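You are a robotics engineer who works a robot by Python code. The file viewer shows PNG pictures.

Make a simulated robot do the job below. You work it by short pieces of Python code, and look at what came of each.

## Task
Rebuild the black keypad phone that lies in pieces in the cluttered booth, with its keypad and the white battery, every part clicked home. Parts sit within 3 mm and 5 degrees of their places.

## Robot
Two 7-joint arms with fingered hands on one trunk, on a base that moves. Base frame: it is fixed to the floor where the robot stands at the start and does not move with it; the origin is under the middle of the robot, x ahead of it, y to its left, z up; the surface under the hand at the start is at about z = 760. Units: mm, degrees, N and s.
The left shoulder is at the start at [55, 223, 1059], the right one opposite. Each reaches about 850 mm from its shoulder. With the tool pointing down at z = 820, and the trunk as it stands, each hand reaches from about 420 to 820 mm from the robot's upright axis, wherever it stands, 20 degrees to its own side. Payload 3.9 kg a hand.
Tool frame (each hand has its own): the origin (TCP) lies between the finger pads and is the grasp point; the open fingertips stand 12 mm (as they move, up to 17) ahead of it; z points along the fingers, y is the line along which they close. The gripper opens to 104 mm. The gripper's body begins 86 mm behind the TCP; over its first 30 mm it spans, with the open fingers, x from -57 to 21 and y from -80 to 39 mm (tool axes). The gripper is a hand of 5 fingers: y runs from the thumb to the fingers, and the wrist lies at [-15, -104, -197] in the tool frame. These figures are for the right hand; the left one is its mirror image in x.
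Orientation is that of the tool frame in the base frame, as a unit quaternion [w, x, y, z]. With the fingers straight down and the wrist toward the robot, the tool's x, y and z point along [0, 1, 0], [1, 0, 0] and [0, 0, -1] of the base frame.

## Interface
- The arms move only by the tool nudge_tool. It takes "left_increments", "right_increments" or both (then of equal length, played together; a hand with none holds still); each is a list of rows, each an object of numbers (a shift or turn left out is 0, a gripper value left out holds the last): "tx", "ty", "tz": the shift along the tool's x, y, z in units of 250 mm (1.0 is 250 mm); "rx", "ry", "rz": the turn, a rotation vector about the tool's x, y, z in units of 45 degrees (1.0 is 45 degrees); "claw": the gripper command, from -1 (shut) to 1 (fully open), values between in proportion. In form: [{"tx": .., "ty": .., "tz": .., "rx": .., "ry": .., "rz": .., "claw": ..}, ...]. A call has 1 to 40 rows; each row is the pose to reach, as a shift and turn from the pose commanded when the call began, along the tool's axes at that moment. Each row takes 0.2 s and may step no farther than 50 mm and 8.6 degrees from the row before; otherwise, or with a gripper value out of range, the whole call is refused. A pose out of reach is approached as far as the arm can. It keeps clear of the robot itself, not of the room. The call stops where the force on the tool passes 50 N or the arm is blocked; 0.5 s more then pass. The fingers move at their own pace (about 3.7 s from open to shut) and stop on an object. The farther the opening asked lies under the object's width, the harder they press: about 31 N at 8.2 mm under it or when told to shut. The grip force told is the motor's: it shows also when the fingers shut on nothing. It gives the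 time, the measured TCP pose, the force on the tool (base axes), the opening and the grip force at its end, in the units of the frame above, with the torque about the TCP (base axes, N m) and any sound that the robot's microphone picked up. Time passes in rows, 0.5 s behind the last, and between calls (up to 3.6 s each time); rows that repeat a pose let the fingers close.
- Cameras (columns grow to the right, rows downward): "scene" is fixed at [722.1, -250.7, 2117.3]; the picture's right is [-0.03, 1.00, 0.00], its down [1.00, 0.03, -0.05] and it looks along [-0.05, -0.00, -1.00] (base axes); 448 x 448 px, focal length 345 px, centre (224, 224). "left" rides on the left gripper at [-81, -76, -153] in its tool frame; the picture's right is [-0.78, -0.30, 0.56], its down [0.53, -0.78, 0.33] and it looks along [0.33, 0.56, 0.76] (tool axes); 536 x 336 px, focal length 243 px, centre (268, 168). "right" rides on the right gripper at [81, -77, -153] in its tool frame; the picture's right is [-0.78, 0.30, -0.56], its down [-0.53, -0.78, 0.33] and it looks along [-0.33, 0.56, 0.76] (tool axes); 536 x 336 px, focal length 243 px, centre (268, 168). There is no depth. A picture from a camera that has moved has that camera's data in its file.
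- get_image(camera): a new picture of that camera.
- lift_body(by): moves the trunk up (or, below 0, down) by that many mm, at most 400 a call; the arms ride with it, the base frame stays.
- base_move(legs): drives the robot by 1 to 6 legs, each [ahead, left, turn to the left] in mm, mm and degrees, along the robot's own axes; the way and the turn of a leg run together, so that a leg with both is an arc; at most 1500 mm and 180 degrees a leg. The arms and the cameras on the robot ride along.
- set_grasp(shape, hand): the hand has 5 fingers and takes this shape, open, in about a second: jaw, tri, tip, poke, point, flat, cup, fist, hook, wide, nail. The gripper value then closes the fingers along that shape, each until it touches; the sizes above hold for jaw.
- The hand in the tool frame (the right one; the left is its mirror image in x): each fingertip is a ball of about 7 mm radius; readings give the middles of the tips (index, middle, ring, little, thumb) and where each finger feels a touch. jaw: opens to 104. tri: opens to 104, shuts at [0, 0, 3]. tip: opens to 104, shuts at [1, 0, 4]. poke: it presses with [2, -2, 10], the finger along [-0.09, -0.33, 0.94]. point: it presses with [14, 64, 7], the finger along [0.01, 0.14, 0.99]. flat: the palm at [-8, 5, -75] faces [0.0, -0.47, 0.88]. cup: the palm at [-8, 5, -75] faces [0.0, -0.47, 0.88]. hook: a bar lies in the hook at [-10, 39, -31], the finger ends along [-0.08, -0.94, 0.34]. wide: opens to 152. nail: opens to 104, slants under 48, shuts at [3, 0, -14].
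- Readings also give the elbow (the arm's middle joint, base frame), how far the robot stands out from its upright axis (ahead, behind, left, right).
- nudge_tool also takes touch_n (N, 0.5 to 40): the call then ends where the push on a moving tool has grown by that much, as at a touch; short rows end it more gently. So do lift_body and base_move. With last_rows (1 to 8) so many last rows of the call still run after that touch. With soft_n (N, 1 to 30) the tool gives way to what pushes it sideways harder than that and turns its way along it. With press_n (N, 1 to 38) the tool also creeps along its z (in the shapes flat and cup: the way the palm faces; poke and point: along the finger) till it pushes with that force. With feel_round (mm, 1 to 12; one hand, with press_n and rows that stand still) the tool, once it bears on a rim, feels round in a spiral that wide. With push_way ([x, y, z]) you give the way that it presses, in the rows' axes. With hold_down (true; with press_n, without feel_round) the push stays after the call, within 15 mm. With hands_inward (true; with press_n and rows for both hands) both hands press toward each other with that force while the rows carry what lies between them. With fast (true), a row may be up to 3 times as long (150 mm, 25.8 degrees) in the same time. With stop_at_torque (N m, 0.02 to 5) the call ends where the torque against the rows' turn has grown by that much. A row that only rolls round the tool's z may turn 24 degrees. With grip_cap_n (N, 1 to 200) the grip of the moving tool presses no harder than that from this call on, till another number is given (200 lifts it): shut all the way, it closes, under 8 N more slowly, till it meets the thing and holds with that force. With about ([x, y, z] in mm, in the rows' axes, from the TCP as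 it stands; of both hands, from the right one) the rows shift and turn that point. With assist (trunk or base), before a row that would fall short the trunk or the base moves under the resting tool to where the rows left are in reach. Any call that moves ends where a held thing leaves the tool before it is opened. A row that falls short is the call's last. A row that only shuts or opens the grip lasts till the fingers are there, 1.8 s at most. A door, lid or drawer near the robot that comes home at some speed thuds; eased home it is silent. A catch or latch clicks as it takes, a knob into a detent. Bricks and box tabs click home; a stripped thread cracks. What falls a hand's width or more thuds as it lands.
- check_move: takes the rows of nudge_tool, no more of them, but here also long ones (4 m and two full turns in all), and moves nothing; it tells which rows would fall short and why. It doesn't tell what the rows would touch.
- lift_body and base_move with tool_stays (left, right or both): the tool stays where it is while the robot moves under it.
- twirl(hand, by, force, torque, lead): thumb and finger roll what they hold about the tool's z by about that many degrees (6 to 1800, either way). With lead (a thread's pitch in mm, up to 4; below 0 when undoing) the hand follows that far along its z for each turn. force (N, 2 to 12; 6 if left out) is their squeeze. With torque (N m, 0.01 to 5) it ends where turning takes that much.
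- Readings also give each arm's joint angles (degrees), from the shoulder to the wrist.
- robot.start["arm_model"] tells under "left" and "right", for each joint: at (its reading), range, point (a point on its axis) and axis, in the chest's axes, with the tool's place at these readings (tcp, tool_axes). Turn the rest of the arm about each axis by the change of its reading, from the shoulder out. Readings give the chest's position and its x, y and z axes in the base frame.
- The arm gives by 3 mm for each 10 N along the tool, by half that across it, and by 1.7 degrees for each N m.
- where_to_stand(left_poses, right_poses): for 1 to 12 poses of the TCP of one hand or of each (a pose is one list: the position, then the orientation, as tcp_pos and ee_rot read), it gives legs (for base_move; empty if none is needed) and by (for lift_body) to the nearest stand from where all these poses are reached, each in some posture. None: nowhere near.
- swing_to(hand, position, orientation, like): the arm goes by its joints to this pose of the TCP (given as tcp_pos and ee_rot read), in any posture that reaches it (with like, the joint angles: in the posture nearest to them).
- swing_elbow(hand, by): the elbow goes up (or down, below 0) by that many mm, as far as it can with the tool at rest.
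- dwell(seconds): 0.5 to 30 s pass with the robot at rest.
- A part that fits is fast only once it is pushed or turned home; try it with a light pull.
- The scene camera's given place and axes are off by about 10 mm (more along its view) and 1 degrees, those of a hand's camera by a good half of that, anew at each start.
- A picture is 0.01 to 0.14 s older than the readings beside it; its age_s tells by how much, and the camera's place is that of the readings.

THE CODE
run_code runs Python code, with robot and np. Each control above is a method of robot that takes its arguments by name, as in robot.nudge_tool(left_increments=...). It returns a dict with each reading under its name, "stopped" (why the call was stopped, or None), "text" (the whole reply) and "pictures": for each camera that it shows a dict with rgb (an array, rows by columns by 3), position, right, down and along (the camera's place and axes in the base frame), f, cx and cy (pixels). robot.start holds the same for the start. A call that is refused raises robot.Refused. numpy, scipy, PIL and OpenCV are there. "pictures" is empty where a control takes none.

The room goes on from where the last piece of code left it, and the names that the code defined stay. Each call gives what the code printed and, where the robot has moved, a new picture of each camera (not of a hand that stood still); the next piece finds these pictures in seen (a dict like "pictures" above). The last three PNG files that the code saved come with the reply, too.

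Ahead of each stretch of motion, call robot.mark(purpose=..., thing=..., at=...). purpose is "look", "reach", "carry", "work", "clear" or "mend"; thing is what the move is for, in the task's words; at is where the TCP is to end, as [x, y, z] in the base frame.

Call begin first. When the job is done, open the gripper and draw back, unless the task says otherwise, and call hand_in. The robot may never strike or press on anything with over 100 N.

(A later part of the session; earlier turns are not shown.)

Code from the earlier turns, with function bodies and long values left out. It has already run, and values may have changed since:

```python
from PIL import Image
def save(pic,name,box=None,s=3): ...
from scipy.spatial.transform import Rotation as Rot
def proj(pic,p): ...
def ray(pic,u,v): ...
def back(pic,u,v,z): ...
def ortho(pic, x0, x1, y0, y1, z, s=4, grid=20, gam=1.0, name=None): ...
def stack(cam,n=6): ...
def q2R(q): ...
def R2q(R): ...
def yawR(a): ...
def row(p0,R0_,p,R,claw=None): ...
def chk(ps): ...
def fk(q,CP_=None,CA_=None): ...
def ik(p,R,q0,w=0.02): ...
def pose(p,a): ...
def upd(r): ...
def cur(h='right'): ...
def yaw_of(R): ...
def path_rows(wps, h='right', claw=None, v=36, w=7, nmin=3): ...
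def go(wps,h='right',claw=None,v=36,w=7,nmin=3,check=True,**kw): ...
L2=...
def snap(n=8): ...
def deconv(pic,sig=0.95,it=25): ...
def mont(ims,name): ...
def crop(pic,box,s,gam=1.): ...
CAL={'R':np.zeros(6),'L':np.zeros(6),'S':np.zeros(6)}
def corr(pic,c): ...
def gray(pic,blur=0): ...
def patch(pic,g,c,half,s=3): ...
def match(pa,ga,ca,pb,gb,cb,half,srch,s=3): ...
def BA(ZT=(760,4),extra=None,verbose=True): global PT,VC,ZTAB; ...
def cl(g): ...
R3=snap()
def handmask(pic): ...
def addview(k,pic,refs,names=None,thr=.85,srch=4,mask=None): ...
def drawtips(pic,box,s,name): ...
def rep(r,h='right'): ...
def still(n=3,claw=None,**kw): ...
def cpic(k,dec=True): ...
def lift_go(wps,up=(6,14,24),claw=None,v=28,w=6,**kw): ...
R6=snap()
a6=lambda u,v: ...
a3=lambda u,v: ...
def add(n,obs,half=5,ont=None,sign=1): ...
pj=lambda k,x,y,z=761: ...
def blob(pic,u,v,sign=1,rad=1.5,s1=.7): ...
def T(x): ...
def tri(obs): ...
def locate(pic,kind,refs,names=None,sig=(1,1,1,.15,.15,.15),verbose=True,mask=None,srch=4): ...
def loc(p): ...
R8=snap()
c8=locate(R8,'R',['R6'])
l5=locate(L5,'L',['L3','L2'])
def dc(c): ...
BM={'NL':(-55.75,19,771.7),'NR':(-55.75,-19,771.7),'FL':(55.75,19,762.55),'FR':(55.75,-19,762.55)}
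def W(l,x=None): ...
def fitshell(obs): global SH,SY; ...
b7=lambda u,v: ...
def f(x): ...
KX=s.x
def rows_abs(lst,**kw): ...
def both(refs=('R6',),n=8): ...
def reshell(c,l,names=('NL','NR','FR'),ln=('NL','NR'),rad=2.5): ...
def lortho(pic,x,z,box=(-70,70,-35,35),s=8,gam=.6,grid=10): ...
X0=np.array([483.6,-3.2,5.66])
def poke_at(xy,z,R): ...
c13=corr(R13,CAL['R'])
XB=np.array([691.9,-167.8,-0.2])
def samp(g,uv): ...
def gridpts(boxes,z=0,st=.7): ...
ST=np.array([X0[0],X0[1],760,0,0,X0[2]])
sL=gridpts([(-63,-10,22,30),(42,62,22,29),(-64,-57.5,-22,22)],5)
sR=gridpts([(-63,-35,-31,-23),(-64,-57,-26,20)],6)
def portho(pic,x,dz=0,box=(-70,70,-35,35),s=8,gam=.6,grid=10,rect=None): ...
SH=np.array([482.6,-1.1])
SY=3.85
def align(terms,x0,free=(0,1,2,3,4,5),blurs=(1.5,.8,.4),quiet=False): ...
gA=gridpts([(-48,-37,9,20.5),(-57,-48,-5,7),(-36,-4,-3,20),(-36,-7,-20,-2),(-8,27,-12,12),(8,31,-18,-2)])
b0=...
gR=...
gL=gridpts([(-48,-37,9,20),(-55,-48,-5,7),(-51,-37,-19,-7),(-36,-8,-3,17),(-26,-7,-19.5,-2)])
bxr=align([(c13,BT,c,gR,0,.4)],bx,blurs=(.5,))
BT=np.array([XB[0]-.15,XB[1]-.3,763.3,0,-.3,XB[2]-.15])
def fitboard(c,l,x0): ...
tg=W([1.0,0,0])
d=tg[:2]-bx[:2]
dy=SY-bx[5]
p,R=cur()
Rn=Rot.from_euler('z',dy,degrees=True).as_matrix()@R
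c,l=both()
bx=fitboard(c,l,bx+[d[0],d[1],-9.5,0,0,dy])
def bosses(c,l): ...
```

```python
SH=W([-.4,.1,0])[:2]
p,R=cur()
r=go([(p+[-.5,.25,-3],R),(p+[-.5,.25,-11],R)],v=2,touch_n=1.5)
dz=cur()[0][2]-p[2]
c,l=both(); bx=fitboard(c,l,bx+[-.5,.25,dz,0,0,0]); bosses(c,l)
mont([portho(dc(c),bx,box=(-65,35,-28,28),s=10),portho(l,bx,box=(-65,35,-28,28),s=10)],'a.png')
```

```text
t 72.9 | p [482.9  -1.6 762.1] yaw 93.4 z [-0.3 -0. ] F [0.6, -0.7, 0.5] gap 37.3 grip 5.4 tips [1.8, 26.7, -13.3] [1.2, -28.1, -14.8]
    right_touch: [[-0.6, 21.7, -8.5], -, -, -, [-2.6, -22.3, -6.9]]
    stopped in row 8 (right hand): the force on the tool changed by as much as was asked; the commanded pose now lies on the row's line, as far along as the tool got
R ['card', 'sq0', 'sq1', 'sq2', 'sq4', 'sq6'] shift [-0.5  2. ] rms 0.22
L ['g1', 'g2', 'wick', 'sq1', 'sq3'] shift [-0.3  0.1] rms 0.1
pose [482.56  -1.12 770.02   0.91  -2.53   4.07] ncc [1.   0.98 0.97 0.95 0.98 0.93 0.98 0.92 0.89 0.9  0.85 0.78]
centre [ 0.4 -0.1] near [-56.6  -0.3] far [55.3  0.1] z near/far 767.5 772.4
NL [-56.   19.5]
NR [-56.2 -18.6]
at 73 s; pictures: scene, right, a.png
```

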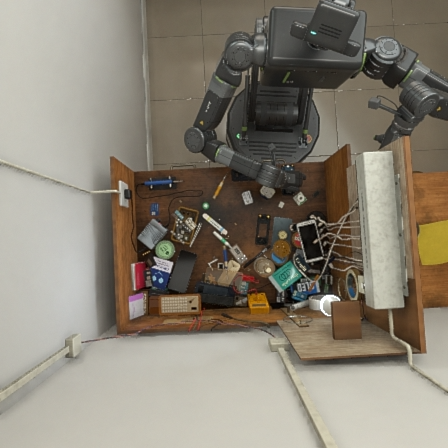

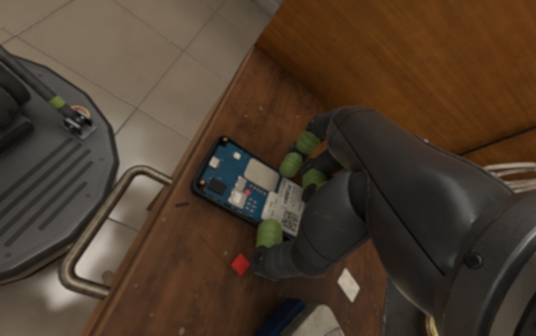

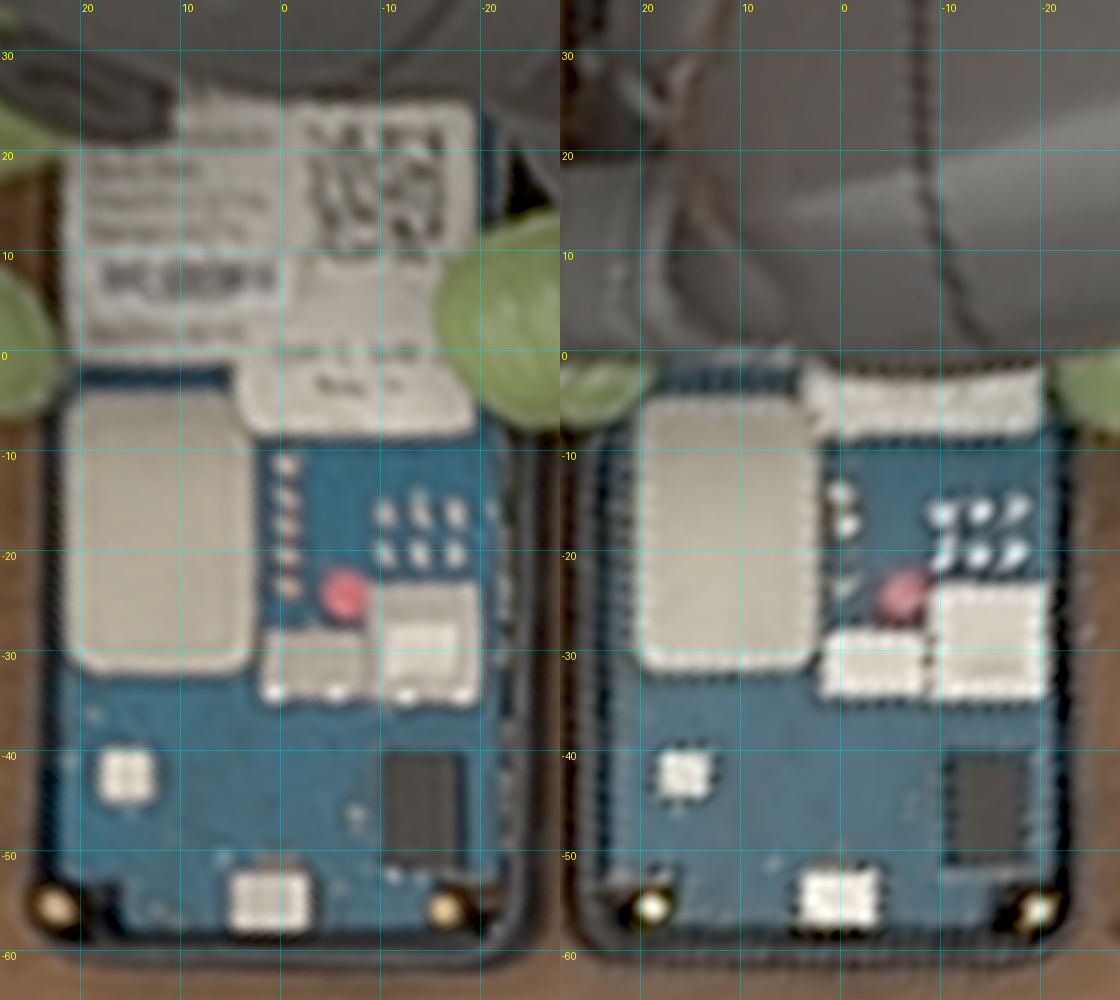

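```python
p,R=cur()
r=rows_abs([(p+[0,0,1.2],None,None),(p+[0,0,1.2],None,cl(48))])
c,l=both(); bx=fitboard(c,l,bx*[1,1,0,0,0,1]+[0,0,767.6,0,0,0]); bosses(c,l)
mont([portho(dc(c),bx,box=(-65,35,-28,28),s=10),portho(l,bx,box=(-65,35,-28,28),s=10)],'a.png')
```

```text
t 74.4 | p [484.5  -1.2 763.4] yaw 93.6 z [-0.2 -0.1] F [-0.3, 0.2, 0.2] gap 48.2 grip 0.1 tips [1.7, 31.8, -12.1] [1.3, -32.1, -14.1]
R ['card', 'sq0', 'sq1', 'sq2', 'sq6'] shift [-0.   1.6] rms 0.14
L ['g1', 'g2', 'wick', 'sq1', 'sq3'] shift [-0.3  0. ] rms 0.08
pose [482.84  -1.42 767.32   0.57   0.48   3.77] ncc [1.   0.99 0.98 0.96 0.98 0.95 0.97 0.92 0.92 0.91 0.89 0.85]
centre [ 0.6 -0.4] near [-56.4  -0.4] far [55.6 -0.5] z near/far 767.8 766.9
NL [-55.3  19.5]
NR [-55.5 -18.6]
at 74 s; pictures: scene, right, a.png
```

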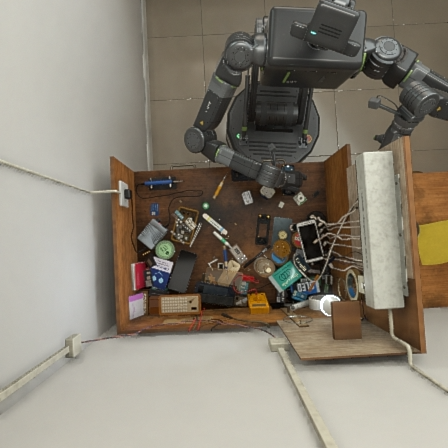

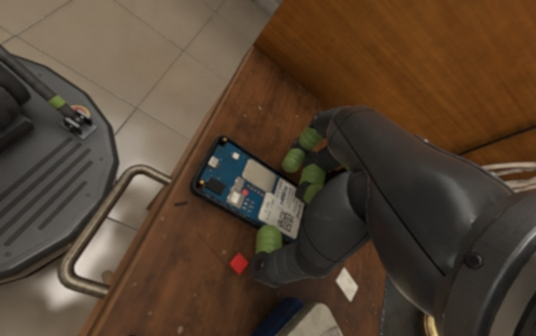

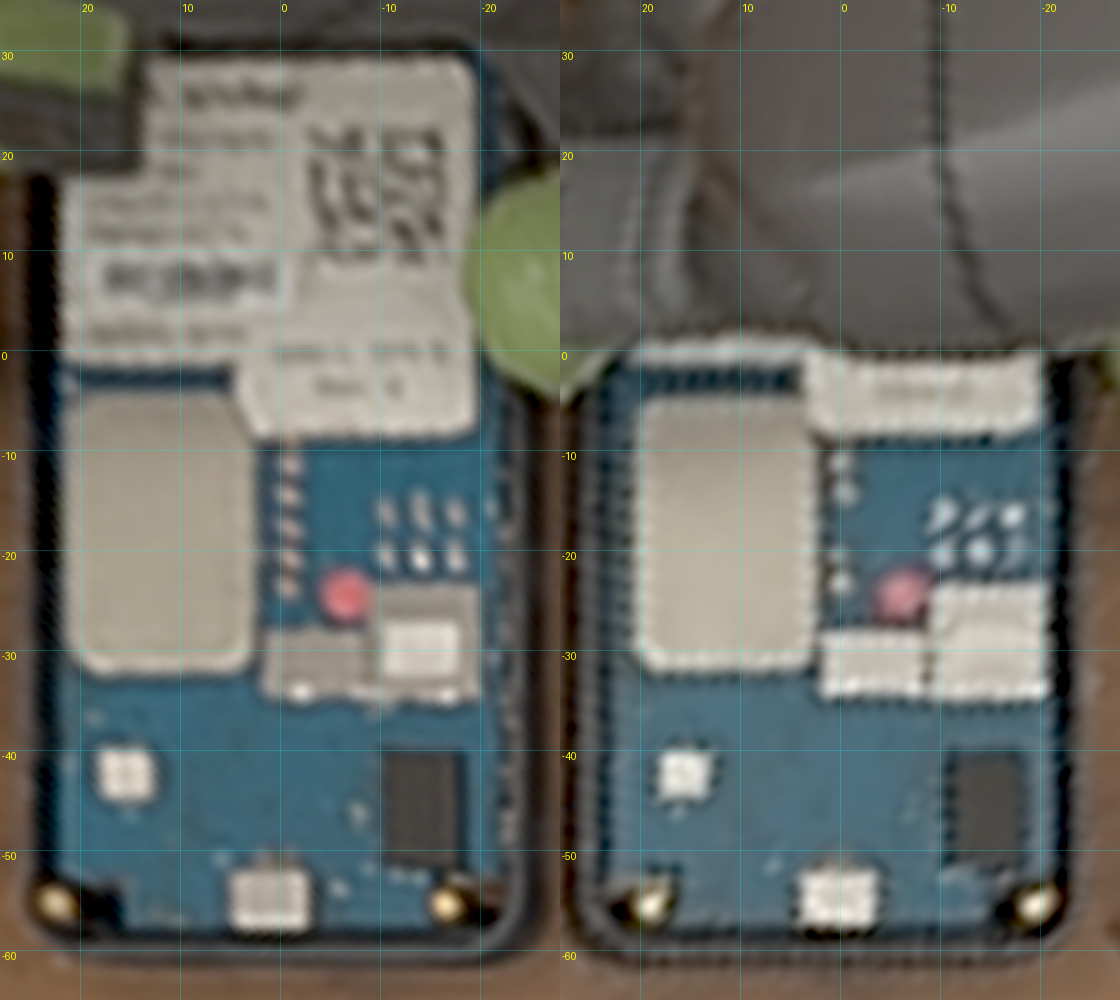

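```python
robot.mark(purpose='work',thing='phone main board',at=[484,-1,762])
p,R=cur(); t=p+[0,0,5]
r=rows_abs([(p+[0,0,4],None,None),(t,None,cl(14)),(t,None,cl(14))],grip_cap_n=10)
p,R=cur()
r=go([(p+[0,0,-10],R)],v=3,touch_n=2)
r=still(5,press_n=12)
c,l=both(); bx=fitboard(c,l,bx); bosses(c,l)
```

```text
t 76.4 | p [483.4  -0.3 769.4] yaw 93.6 z [-0.2 -0.1] F [0.5, 0.3, -0.4] gap 14.6 grip 0.0 tips [2.9, 13.5, -12.7] [2.0, -15.8, -15.2]
t 78.2 | p [482.8  -2.1 761.1] yaw 93.4 z [-0.5 -0.1] F [0.1, -0.8, 2.1] gap 14.5 grip 0.1 tips [2.4, 13.5, -13.6] [2.1, -15.0, -15.6]
    right_touch: [[6.3, 11.4, -7.3], -, -, -, [2.3, -14.6, -7.4]]
    stopped in row 6 (right hand): the force on the tool changed by as much as was asked; the commanded pose now lies on the row's line, as far along as the tool got
t 79.4 | p [484.2  -1.2 760.3] yaw 93.6 z [-0.1  0.2] F [0.0, -0.1, 11.6] gap 14.4 grip 0.0 tips [2.4, 13.5, -13.6] [2.6, -15.1, -15.6]
    left_mean force: [0.02, 0.33, -0.08]
    right_mean force: [-0.03, 0.27, 9.13]
    right_touch: [[5.7, 15.6, -8.1], -, -, -, [1.7, -15.2, -7.8]]
    heard: snap
R ['card', 'sq0', 'sq1', 'sq2', 'sq4', 'sq6'] shift [-1.4  0.1] rms 0.26
L ['g1', 'g2', 'wick', 'sq1', 'sq3'] shift [-0.3 -0.1] rms 0.11
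pose [482.71  -1.32 766.55   0.48   0.47   3.8 ] ncc [0.99 0.99 0.98 0.92 0.98 0.62 0.67 0.92 0.9  0.91 0.85 0.67]
centre [ 0.5 -0.3] near [-56.5  -0.3] far [55.5 -0.4] z near/far 767.0 766.1
NL [-55.5  19.2]
NR [-55.5 -18.8]
at 79 s; pictures: scene, right
```

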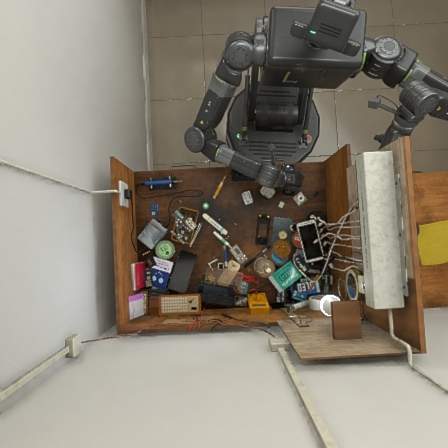

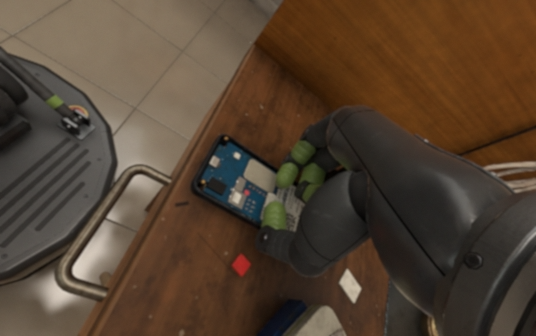

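```python
robot.mark(purpose='reach',thing='phone mid frame',at=[683.5,-91.5,755])
Rg=yawR(86.4)
r=lift_go([((510,-15,806),yawR(92)),((650,-80,806),yawR(87)),((683.5,-91.5,772),Rg)],up=(6,16),v=34,claw=None) if False else None
p0,R0_=cur()
rows=path_rows([(p0+[0,0,14],R0_),((510,-15,806),yawR(92)),((650,-80,806),yawR(87)),((683.5,-91.5,772),Rg)],claw=cl(53),v=28)
for a in rows[:2]: a.pop('claw')
print(robot.check_move(right_increments=rows)['text'].split('\n')[0])
r=upd(robot.nudge_tool(right_increments=rows)); rep(r)
R17=snap(); drawtips(R17,(150,60,400,320),5,'a.png')
L7,_=stack('left',4); l7=locate(L7,'L',['L3','L2'])
mont([ortho(corr(deconv(R17),CAL['R']),610,760,-140,-30,764.5,7,grid=10,gam=.5),lortho(l7,None,767,s=7.5)],'b.png')
```

```text
every row is in reach
t 82.8 | p [682.7 -92.4 765.5] yaw 85.9 z [-0.  -0.5] F [0.5, 0.6, -0.6] gap 53.3 grip 0.0 tips [-0.3, 32.1, -10.8] [-0.6, -33.8, -12.3]
    heard: pop
L ['card', 'chip', 'speck', 'g1', 'g2', 'wick', 'sq1', 'sq3'] shift [-0.4  0.1] rms 0.11
at 83 s; pictures: scene, right, a.png, b.png
```

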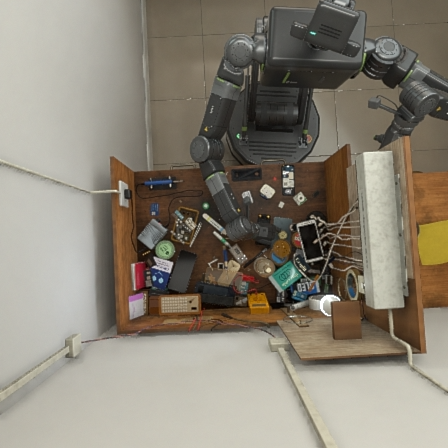

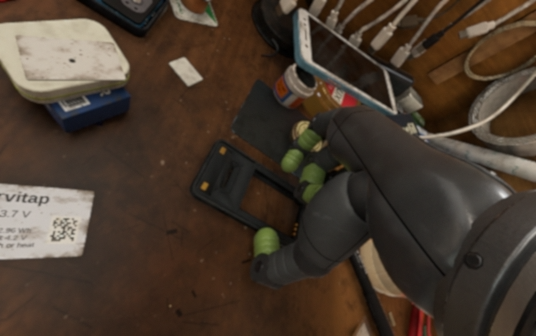

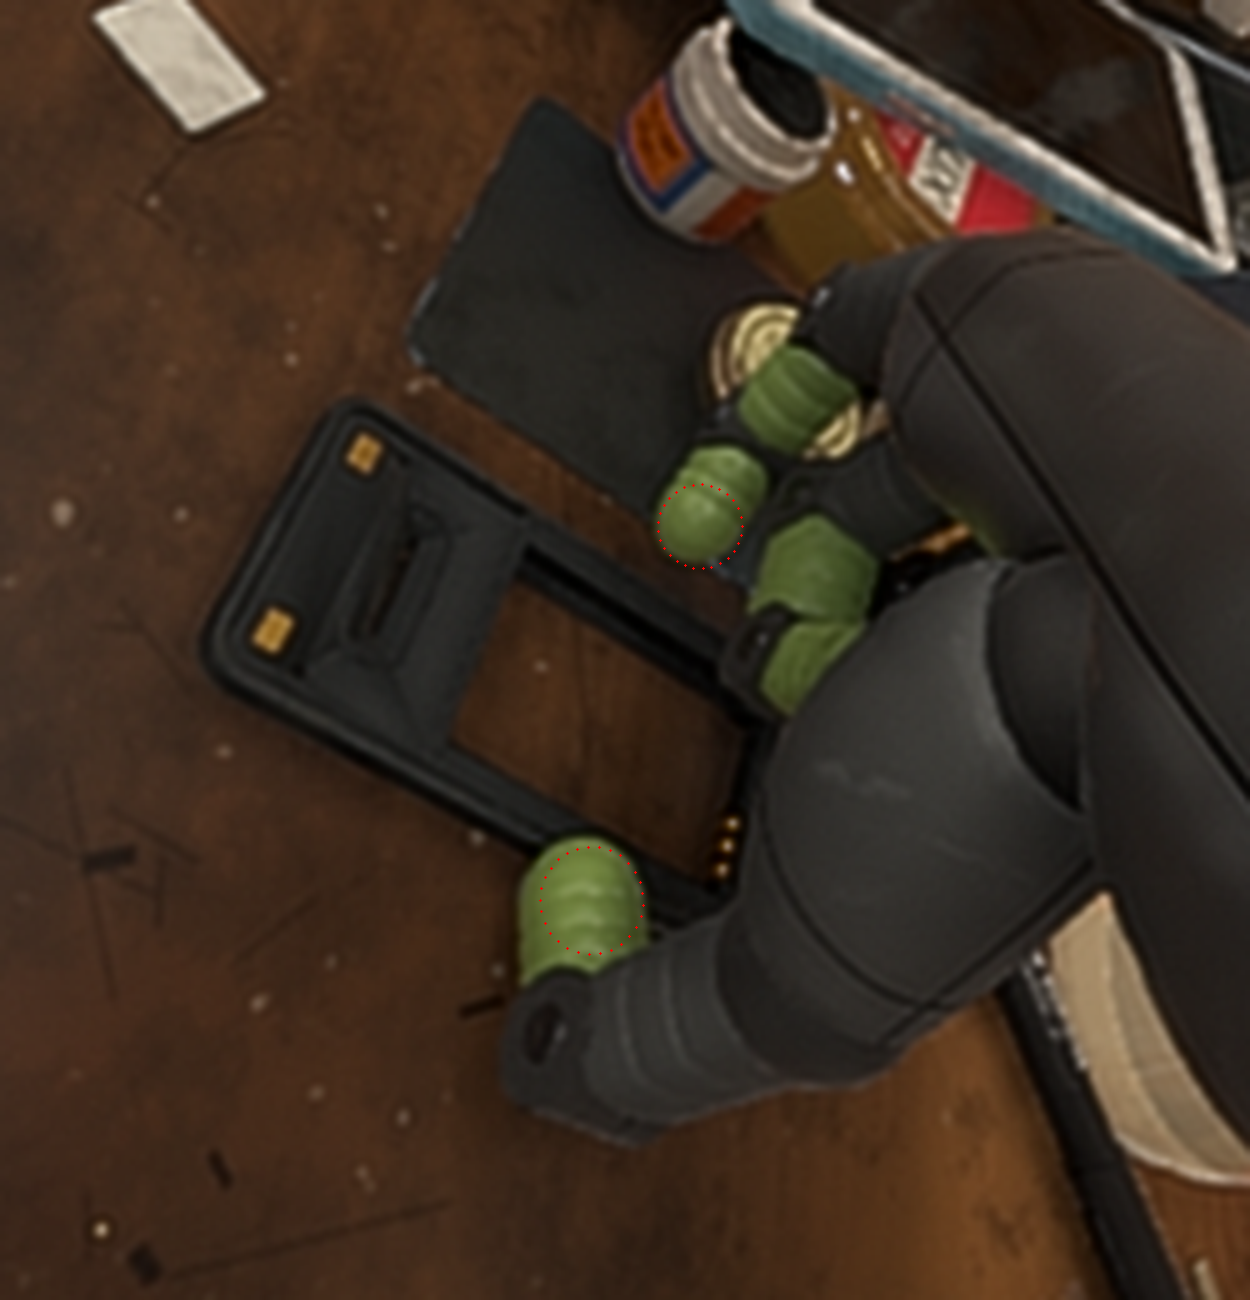

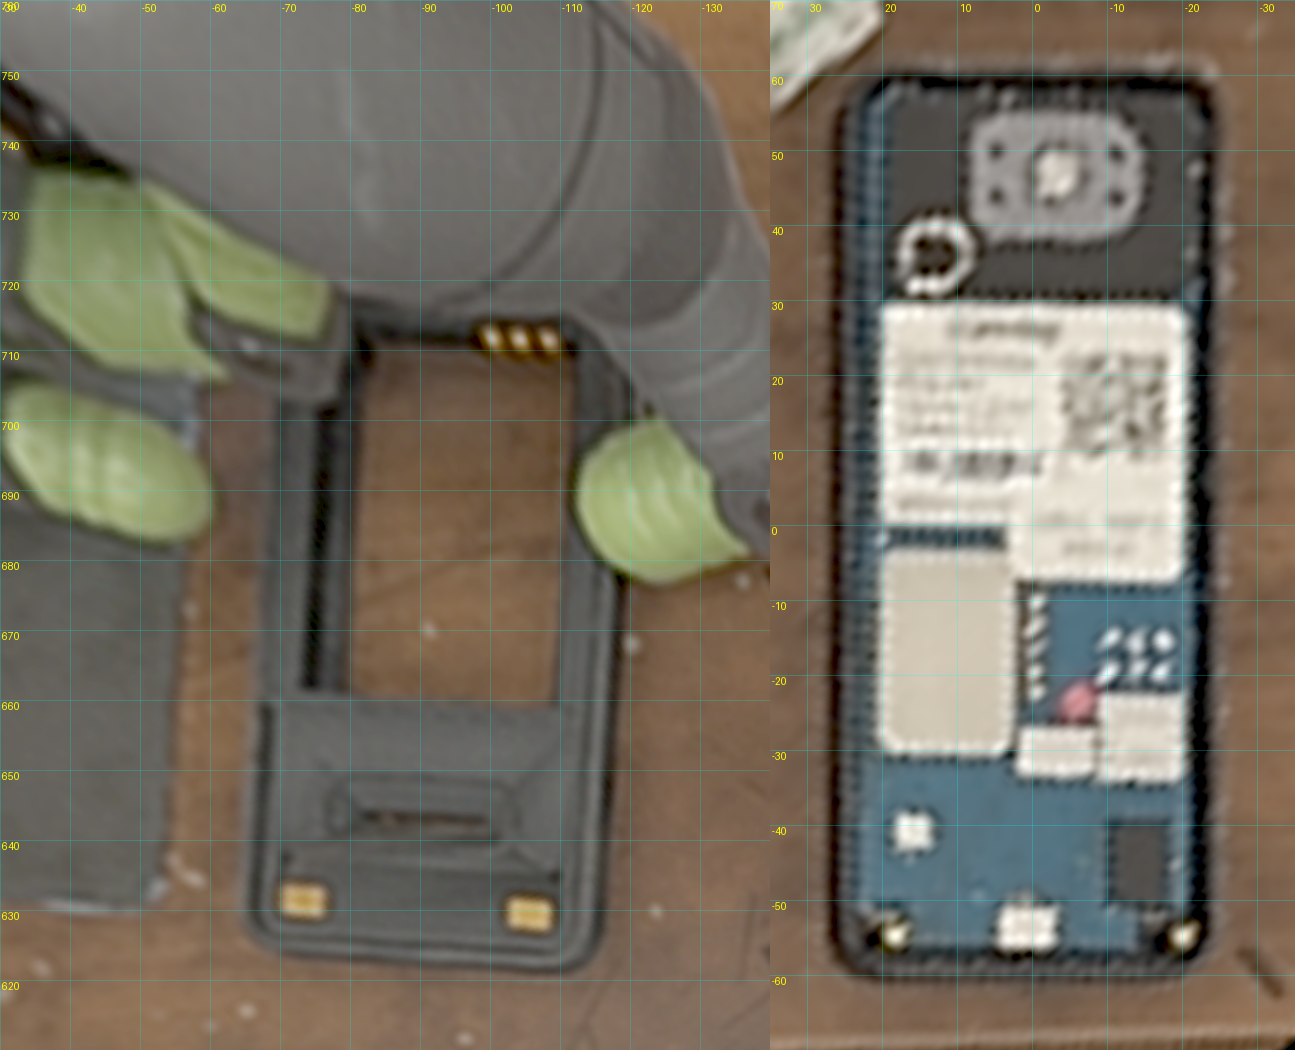

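```python
print(r['text'])
gF=gridpts([(-48,-37,9,20),(-55,-48,-5,7),(-51,-37,-19,-7),(-36,-8,-3,17),(-26,-7,-19.5,-2),(-10,13,-10,18),(8,32,-18,-1),(22,40,8,20)])
x=align([(c13,BT,l7,gF,.9,0)],bx,blurs=(1,.5)); print(loc(x))
x=align([(c13,BT,l7,gF,.9,0)],bx,free=(0,1,5),blurs=(1,.5)); print(loc(x))
x=align([(c13,BT,l7,gF,.9,0)],bx,free=(2,3,4),blurs=(1,.5)); print(loc(x))
sL2=gridpts([(-63,-10,23.5,30),(0,62,23.5,29),(-64,-58.5,-22,22)],3)+gridpts([(-50,0,-30,-24),(0,55,-30,-24),(59.5,65,-20,15)],7)
sx=align([(VC['L2'],ST,l7,sL2,0,0)],[SH[0],SH[1],760,0,0,SY],free=(0,1,5),blurs=(1,.6))
mont([crop(L2,(410,105,530,195),6.5,.6),crop(L7,(410,105,530,195),6.5,.6)],'a.png')
mont([lortho(VC['L2'],X0,767,s=7.5),lortho(l,None,767,s=7.5),lortho(l7,None,767,s=7.5)],'b.png')
crop(deconv(R17),(60,0,200,60),9,.5).save('c.png')
```

```text
clock: 82.8
left_tcp_pos: [448.4, 204.4, 1060.2]
left_ee_rot: [0.001, 0.754, 0.657, 0.003]
left_ft_force: [-0.8, -0.9, -1.0]
left_moment: [0.03, -0.01, 0.04]
left_finger_gap: 103.7
left_grip_force: 0.1
left_shape: jaw
left_fingertips: [[-5.8, 58.1, 2.9], [11.6, 59.0, 4.1], [28.0, 60.2, 0.2], [42.4, 57.4, -18.7], [0.3, -58.7, 2.1]]
left_joint angles: [109.5, 58.1, -51.9, 132.8, 91.5, -105.9, 64.1]
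left_elbow: [315.5, 494.5, 1105.1]
right_tcp_pos: [682.7, -92.4, 765.5]
right_ee_rot: [0.0, 0.036, 0.999, -0.004]
right_ft_force: [0.5, 0.6, -0.6]
right_moment: [0.02, 0.0, 0.01]
right_finger_gap: 53.3
right_grip_force: 0.0
right_shape: nail
right_fingertips: [[-0.3, 32.1, -10.8], [-9.0, -3.2, -46.9], [-24.8, -7.7, -54.2], [-35.9, -8.6, -62.3], [-0.6, -33.8, -12.3]]
right_joint angles: [69.9, 19.6, -47.3, 61.2, -98.7, 81.6, 121.8]
right_elbow: [417.1, -318.7, 916.4]
right joints allow a turn about the tool's z of: [40.0, -40.0]
trunk travel left (down, up): [-182.0, 209.0]
robot x, y, heading: [83.8, -0.2, 0.3]
stands out: [667.0, 421.0, 567.0, 398.0]
chest position: [96.6, 0.9, 1063.6]
chest axes: [[0.9875, -0.0001, -0.1576], [0.0, 1.0, -0.0007], [0.1576, 0.0007, 0.9875]]
heard: pop
pose [484.65  -3.53 762.17  -0.59  -2.47   2.78] ncc [0.91 0.87 0.91 0.93 0.87 0.93 0.95 0.87]
[ 2.3 -2.7]
pose [483.46  -2.05 766.55   0.48   0.47   2.  ] ncc [0.91 0.89 0.91 0.93 0.85 0.93 0.95 0.85]
[ 1.2 -1.1]
pose [482.71  -1.32 769.05   2.71  -3.96   3.8 ] ncc [0.78 0.94 0.91 0.91 0.85 0.92 0.93 0.8 ]
[ 0.5 -0.3]
pose [482.57  -0.54 760.     0.     0.     3.79] ncc [0.98 0.95 0.95 0.95 0.93 0.89]
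at 83 s; pictures: a.png, b.png, c.png
```

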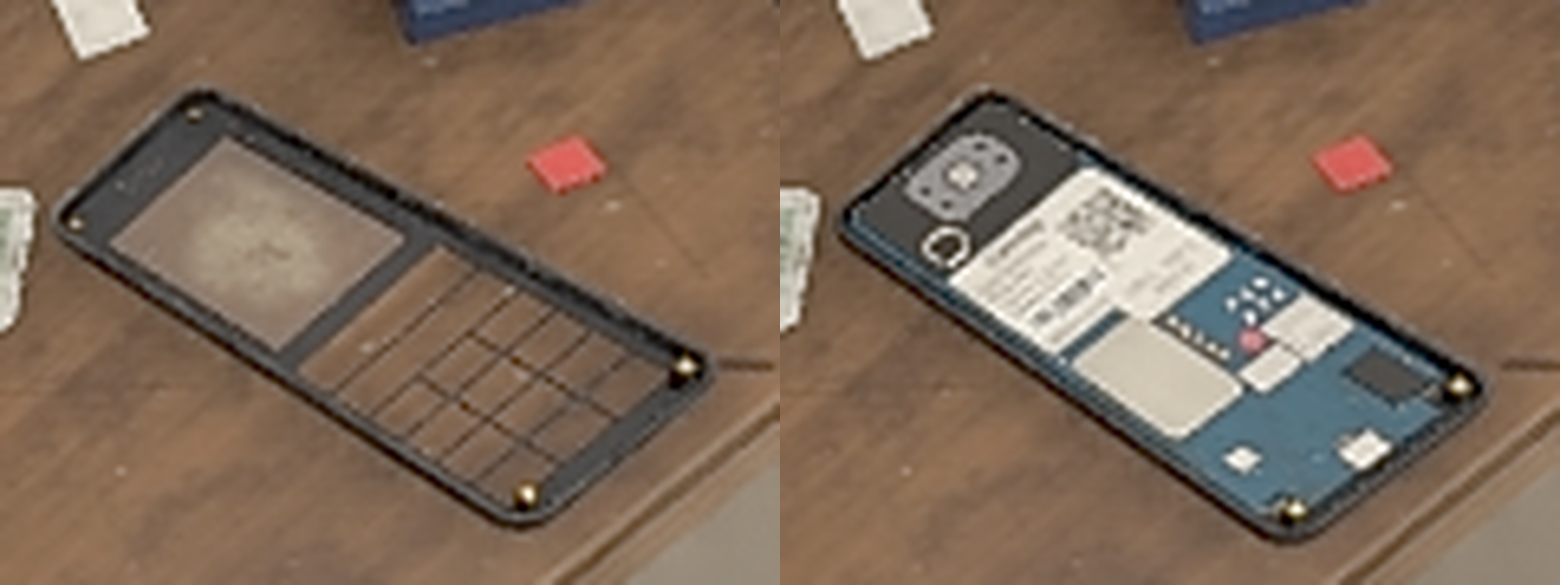

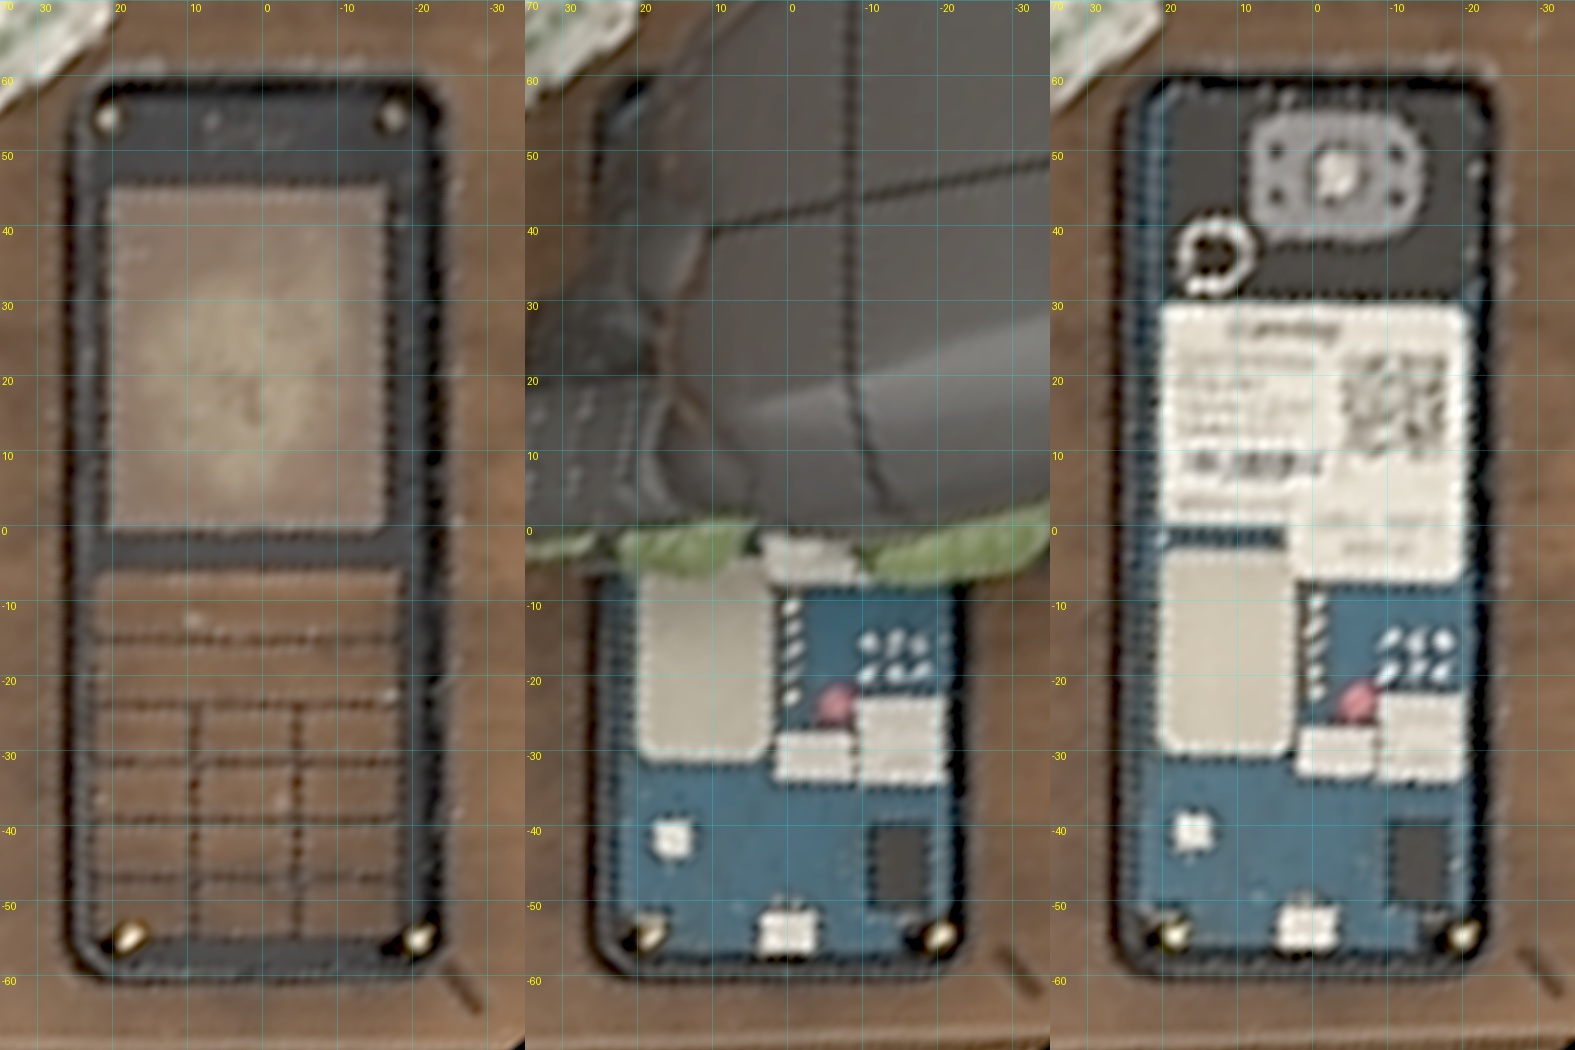

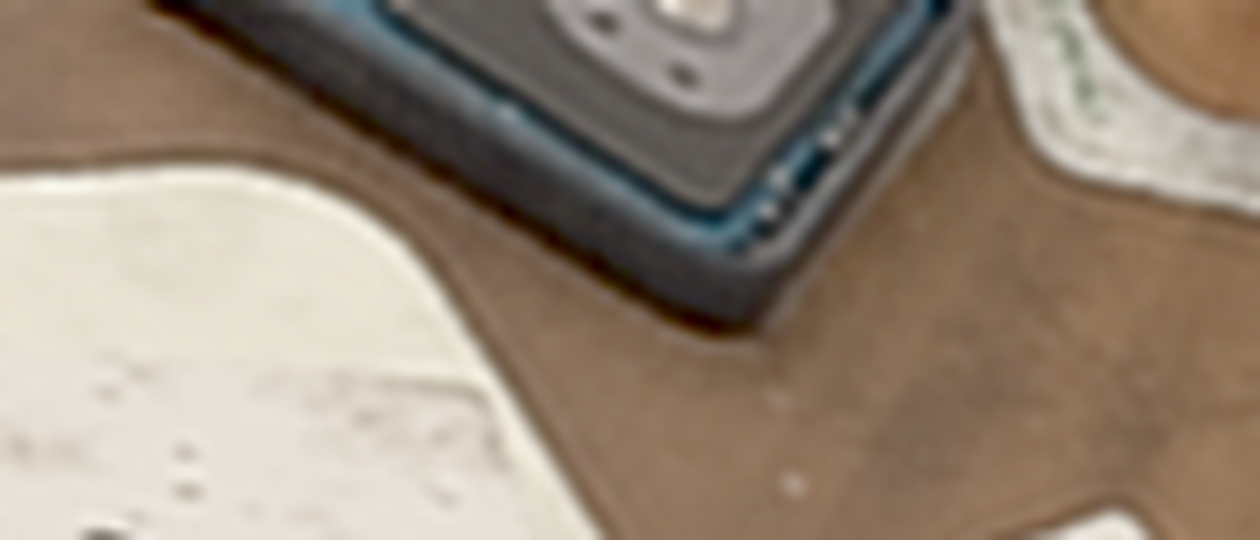

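```python
c17=locate(R17,'R',['R6','R4','R3','R2'],sig=(1.5,1.5,1.5,.2,.2,.2))
for nm,(u,v),lc,sg in [('h1',(683,75),(49.5,-11.3),-1),('h2',(601,20),(43.7,-11.3),-1)]:
    ur=blob(R17,60+u/9,v/9,sign=sg,rad=1); ul=proj(l7,W([*lc,767]))
    X=tri([(c17,ur),(l7,ul)]); print(nm,X,loc(X),proj(c17,X)-ur,proj(l7,X)-ul)
X=tri([(VC[k],proj(VC[k],T(b0)[1]+T(b0)[0]@[a,b,0])) for k,a,b in [('L2',44.8,-1.3),('L1',44.8,-.6),('R1',45.3,-.5),('S0',44.8,1)]]); print('speaker on table',X)
mont([lortho(dc(c17),None,768,(20,80,-40,30),s=10),lortho(l7,None,768,(20,80,-40,30),s=10)],'a.png')
S1,_=stack('scene',8); s1=dict(VC['S0']); s1['rgb']=S1['rgb']; s1['f32']=S1['f32']
mont([lortho(VC['S0'],X0,767,s=7),lortho(s1,None,767,s=7)],'b.png')
```

```text
R ['card', 'wick', 'sq5'] shift [-0.  -0.1] rms 0.21
h1 [531.3  -8.1 769.6] [ 48.5 -10.4] [0.1 0. ] [0. 0.]
h2 [525.3  -8.5 769.8] [ 42.5 -10.4] [0.3 0.1] [0.1 0. ]
speaker on table [ 751.5 -147.9  765.3]
at 83 s; pictures: a.png, b.png
```

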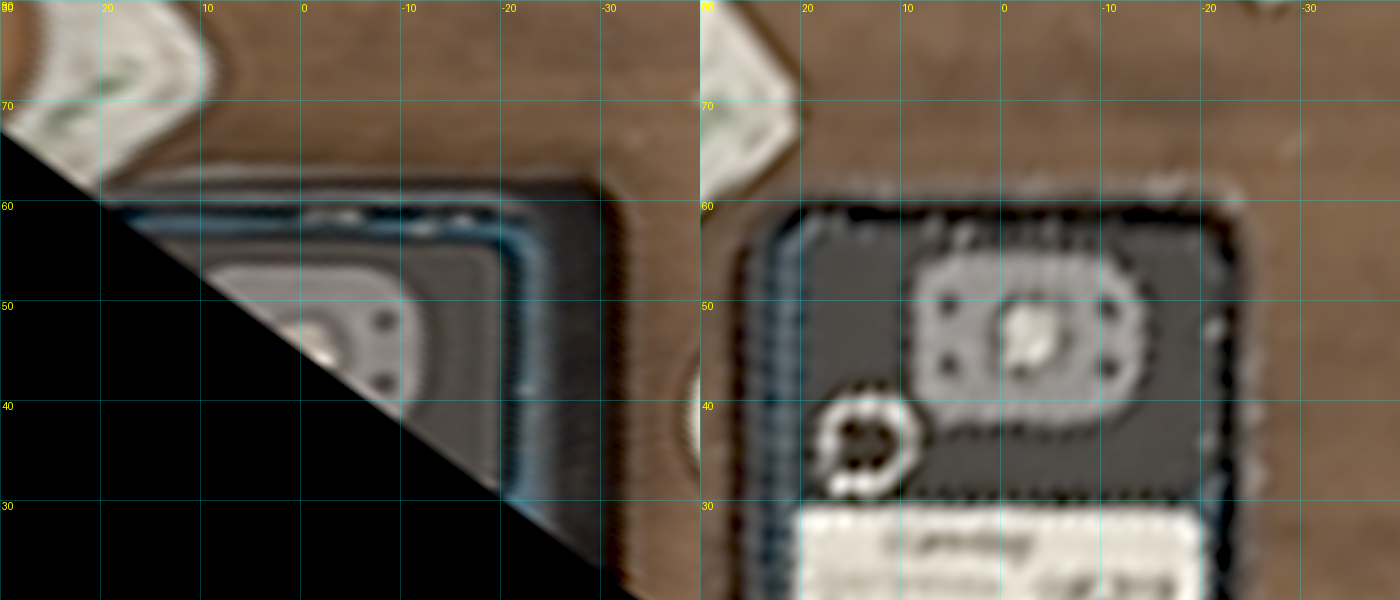

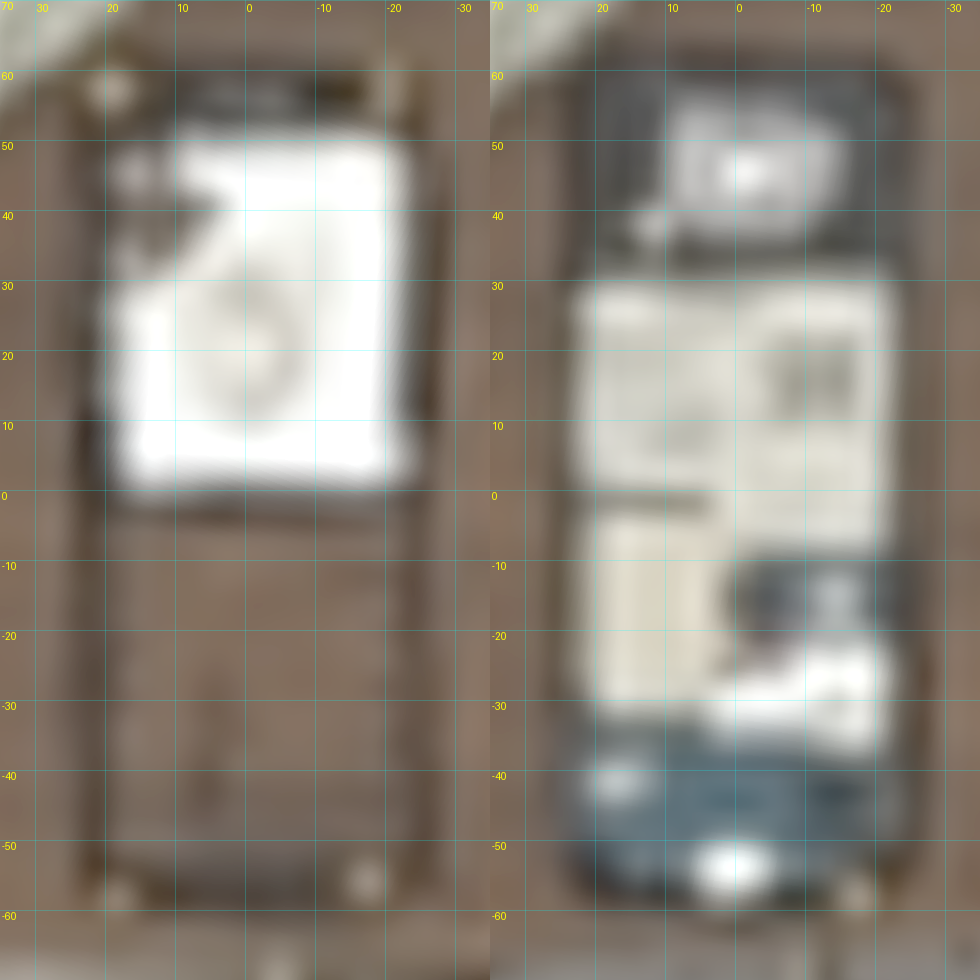

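```python
for n in('NL','NR'): print('pressed boss z',tri([(c,blob(c,*proj(c,W(BM[n])))),(l,blob(l,*proj(l,W(BM[n]))))]))
cP,lP=c,l
KT=np.array([589.9,-217.1,762.5,0,0,1.8])
gK=gridpts([(-22.5,-12,-19,-1),(-22.5,-12,1,19),(-12,0,-14,0),(-12,0,0,19),(0,8,-12,19),(8,22,-8,8),(10,22.5,-19,-7)],st=.5)
print('table check'); 
for k in('R3','R2'): align([(VC['R4'],KT,VC[k],gK[:5],.5,0)],KT,blurs=(.7,.5))
align([(VC['R4'],KT,VC['R2'],gK,.9,0),(VC['R4'],KT,VC['R1'],gK,2,0),(VC['R4'],KT,VC['R0'],gK,2,0),(VC['R4'],KT,VC['R4'],gK,0,0),(VC['R4'],KT,VC['L1'],[gK[1],gK[3]],1.5,0)],KT,free=(0,1,2,5),blurs=(.7,.5))
print('in shell')
gKL=gridpts([(-22.5,-9,-19,-1),(-22.5,-9,1,19)],st=.5)
k1=align([(VC['R4'],KT,c8,gK,0,0)],KX,blurs=(.7,.4))
k2=align([(VC['R4'],KT,c8,gK,0,0),(VC['R4'],KT,l5,gKL,1,0)],KX,blurs=(.7,.4))
X8=np.array([483.2,-2,3.7])
mont([portho(dc(VC['R4']),KT,box=(-32,32,-28,28),s=10),portho(dc(c8),k2,box=(-32,32,-28,28),s=10),portho(l5,k2,box=(-32,32,-28,28),s=10)],'a.png')
def bright(pic,box,s,lo=0,hi=70):
    a=np.clip((pic['f32']-lo)/(hi-lo),0,1)**.8*255
    im=Image.fromarray(a.astype(np.uint8)).crop(box); return im.resize((int(im.width*s),int(im.height*s)),Image.LANCZOS)
mont([bright(R8,(220,145,320,250),8),bright(R6,(215,155,300,250),8)],'b.png')
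mont([bright(L2,(410,105,530,195),8,0,110),bright(R3,(190,0,290,70),7,0,110)],'c.png')
```

```text
pressed boss z [425.6  14.4 771.7]
pressed boss z [428.  -23.5 771.8]
table check
pose [ 590.76 -215.76  759.58    1.29    1.67    2.1 ] ncc [0.96 0.96 0.72 0.73 0.94]
pose [ 590.71 -216.12  759.79    3.27    3.37    2.73] ncc [0.95 0.93 0.76 0.79 0.91]
pose [ 590.47 -216.44  761.36    0.      0.      1.63] ncc [0.96 0.95 0.7  0.73 0.87 0.97 0.9  0.92 0.84 0.4  0.24 0.45 0.84 0.73 0.76 0.85 0.24 0.47 0.51 0.83 0.68 1.   0.99 1.   1.   1.   1.   0.99 0.68 0.33]
in shell
pose [454.92  -4.15 763.81  -0.15   0.77   5.22] ncc [0.93 0.93 0.97 0.96 0.91 0.96 0.78]
pose [455.07  -3.94 763.48  -0.61   0.21   4.68] ncc [0.92 0.93 0.97 0.96 0.91 0.96 0.78 0.72 0.83]
at 83 s; pictures: a.png, b.png, c.png
```

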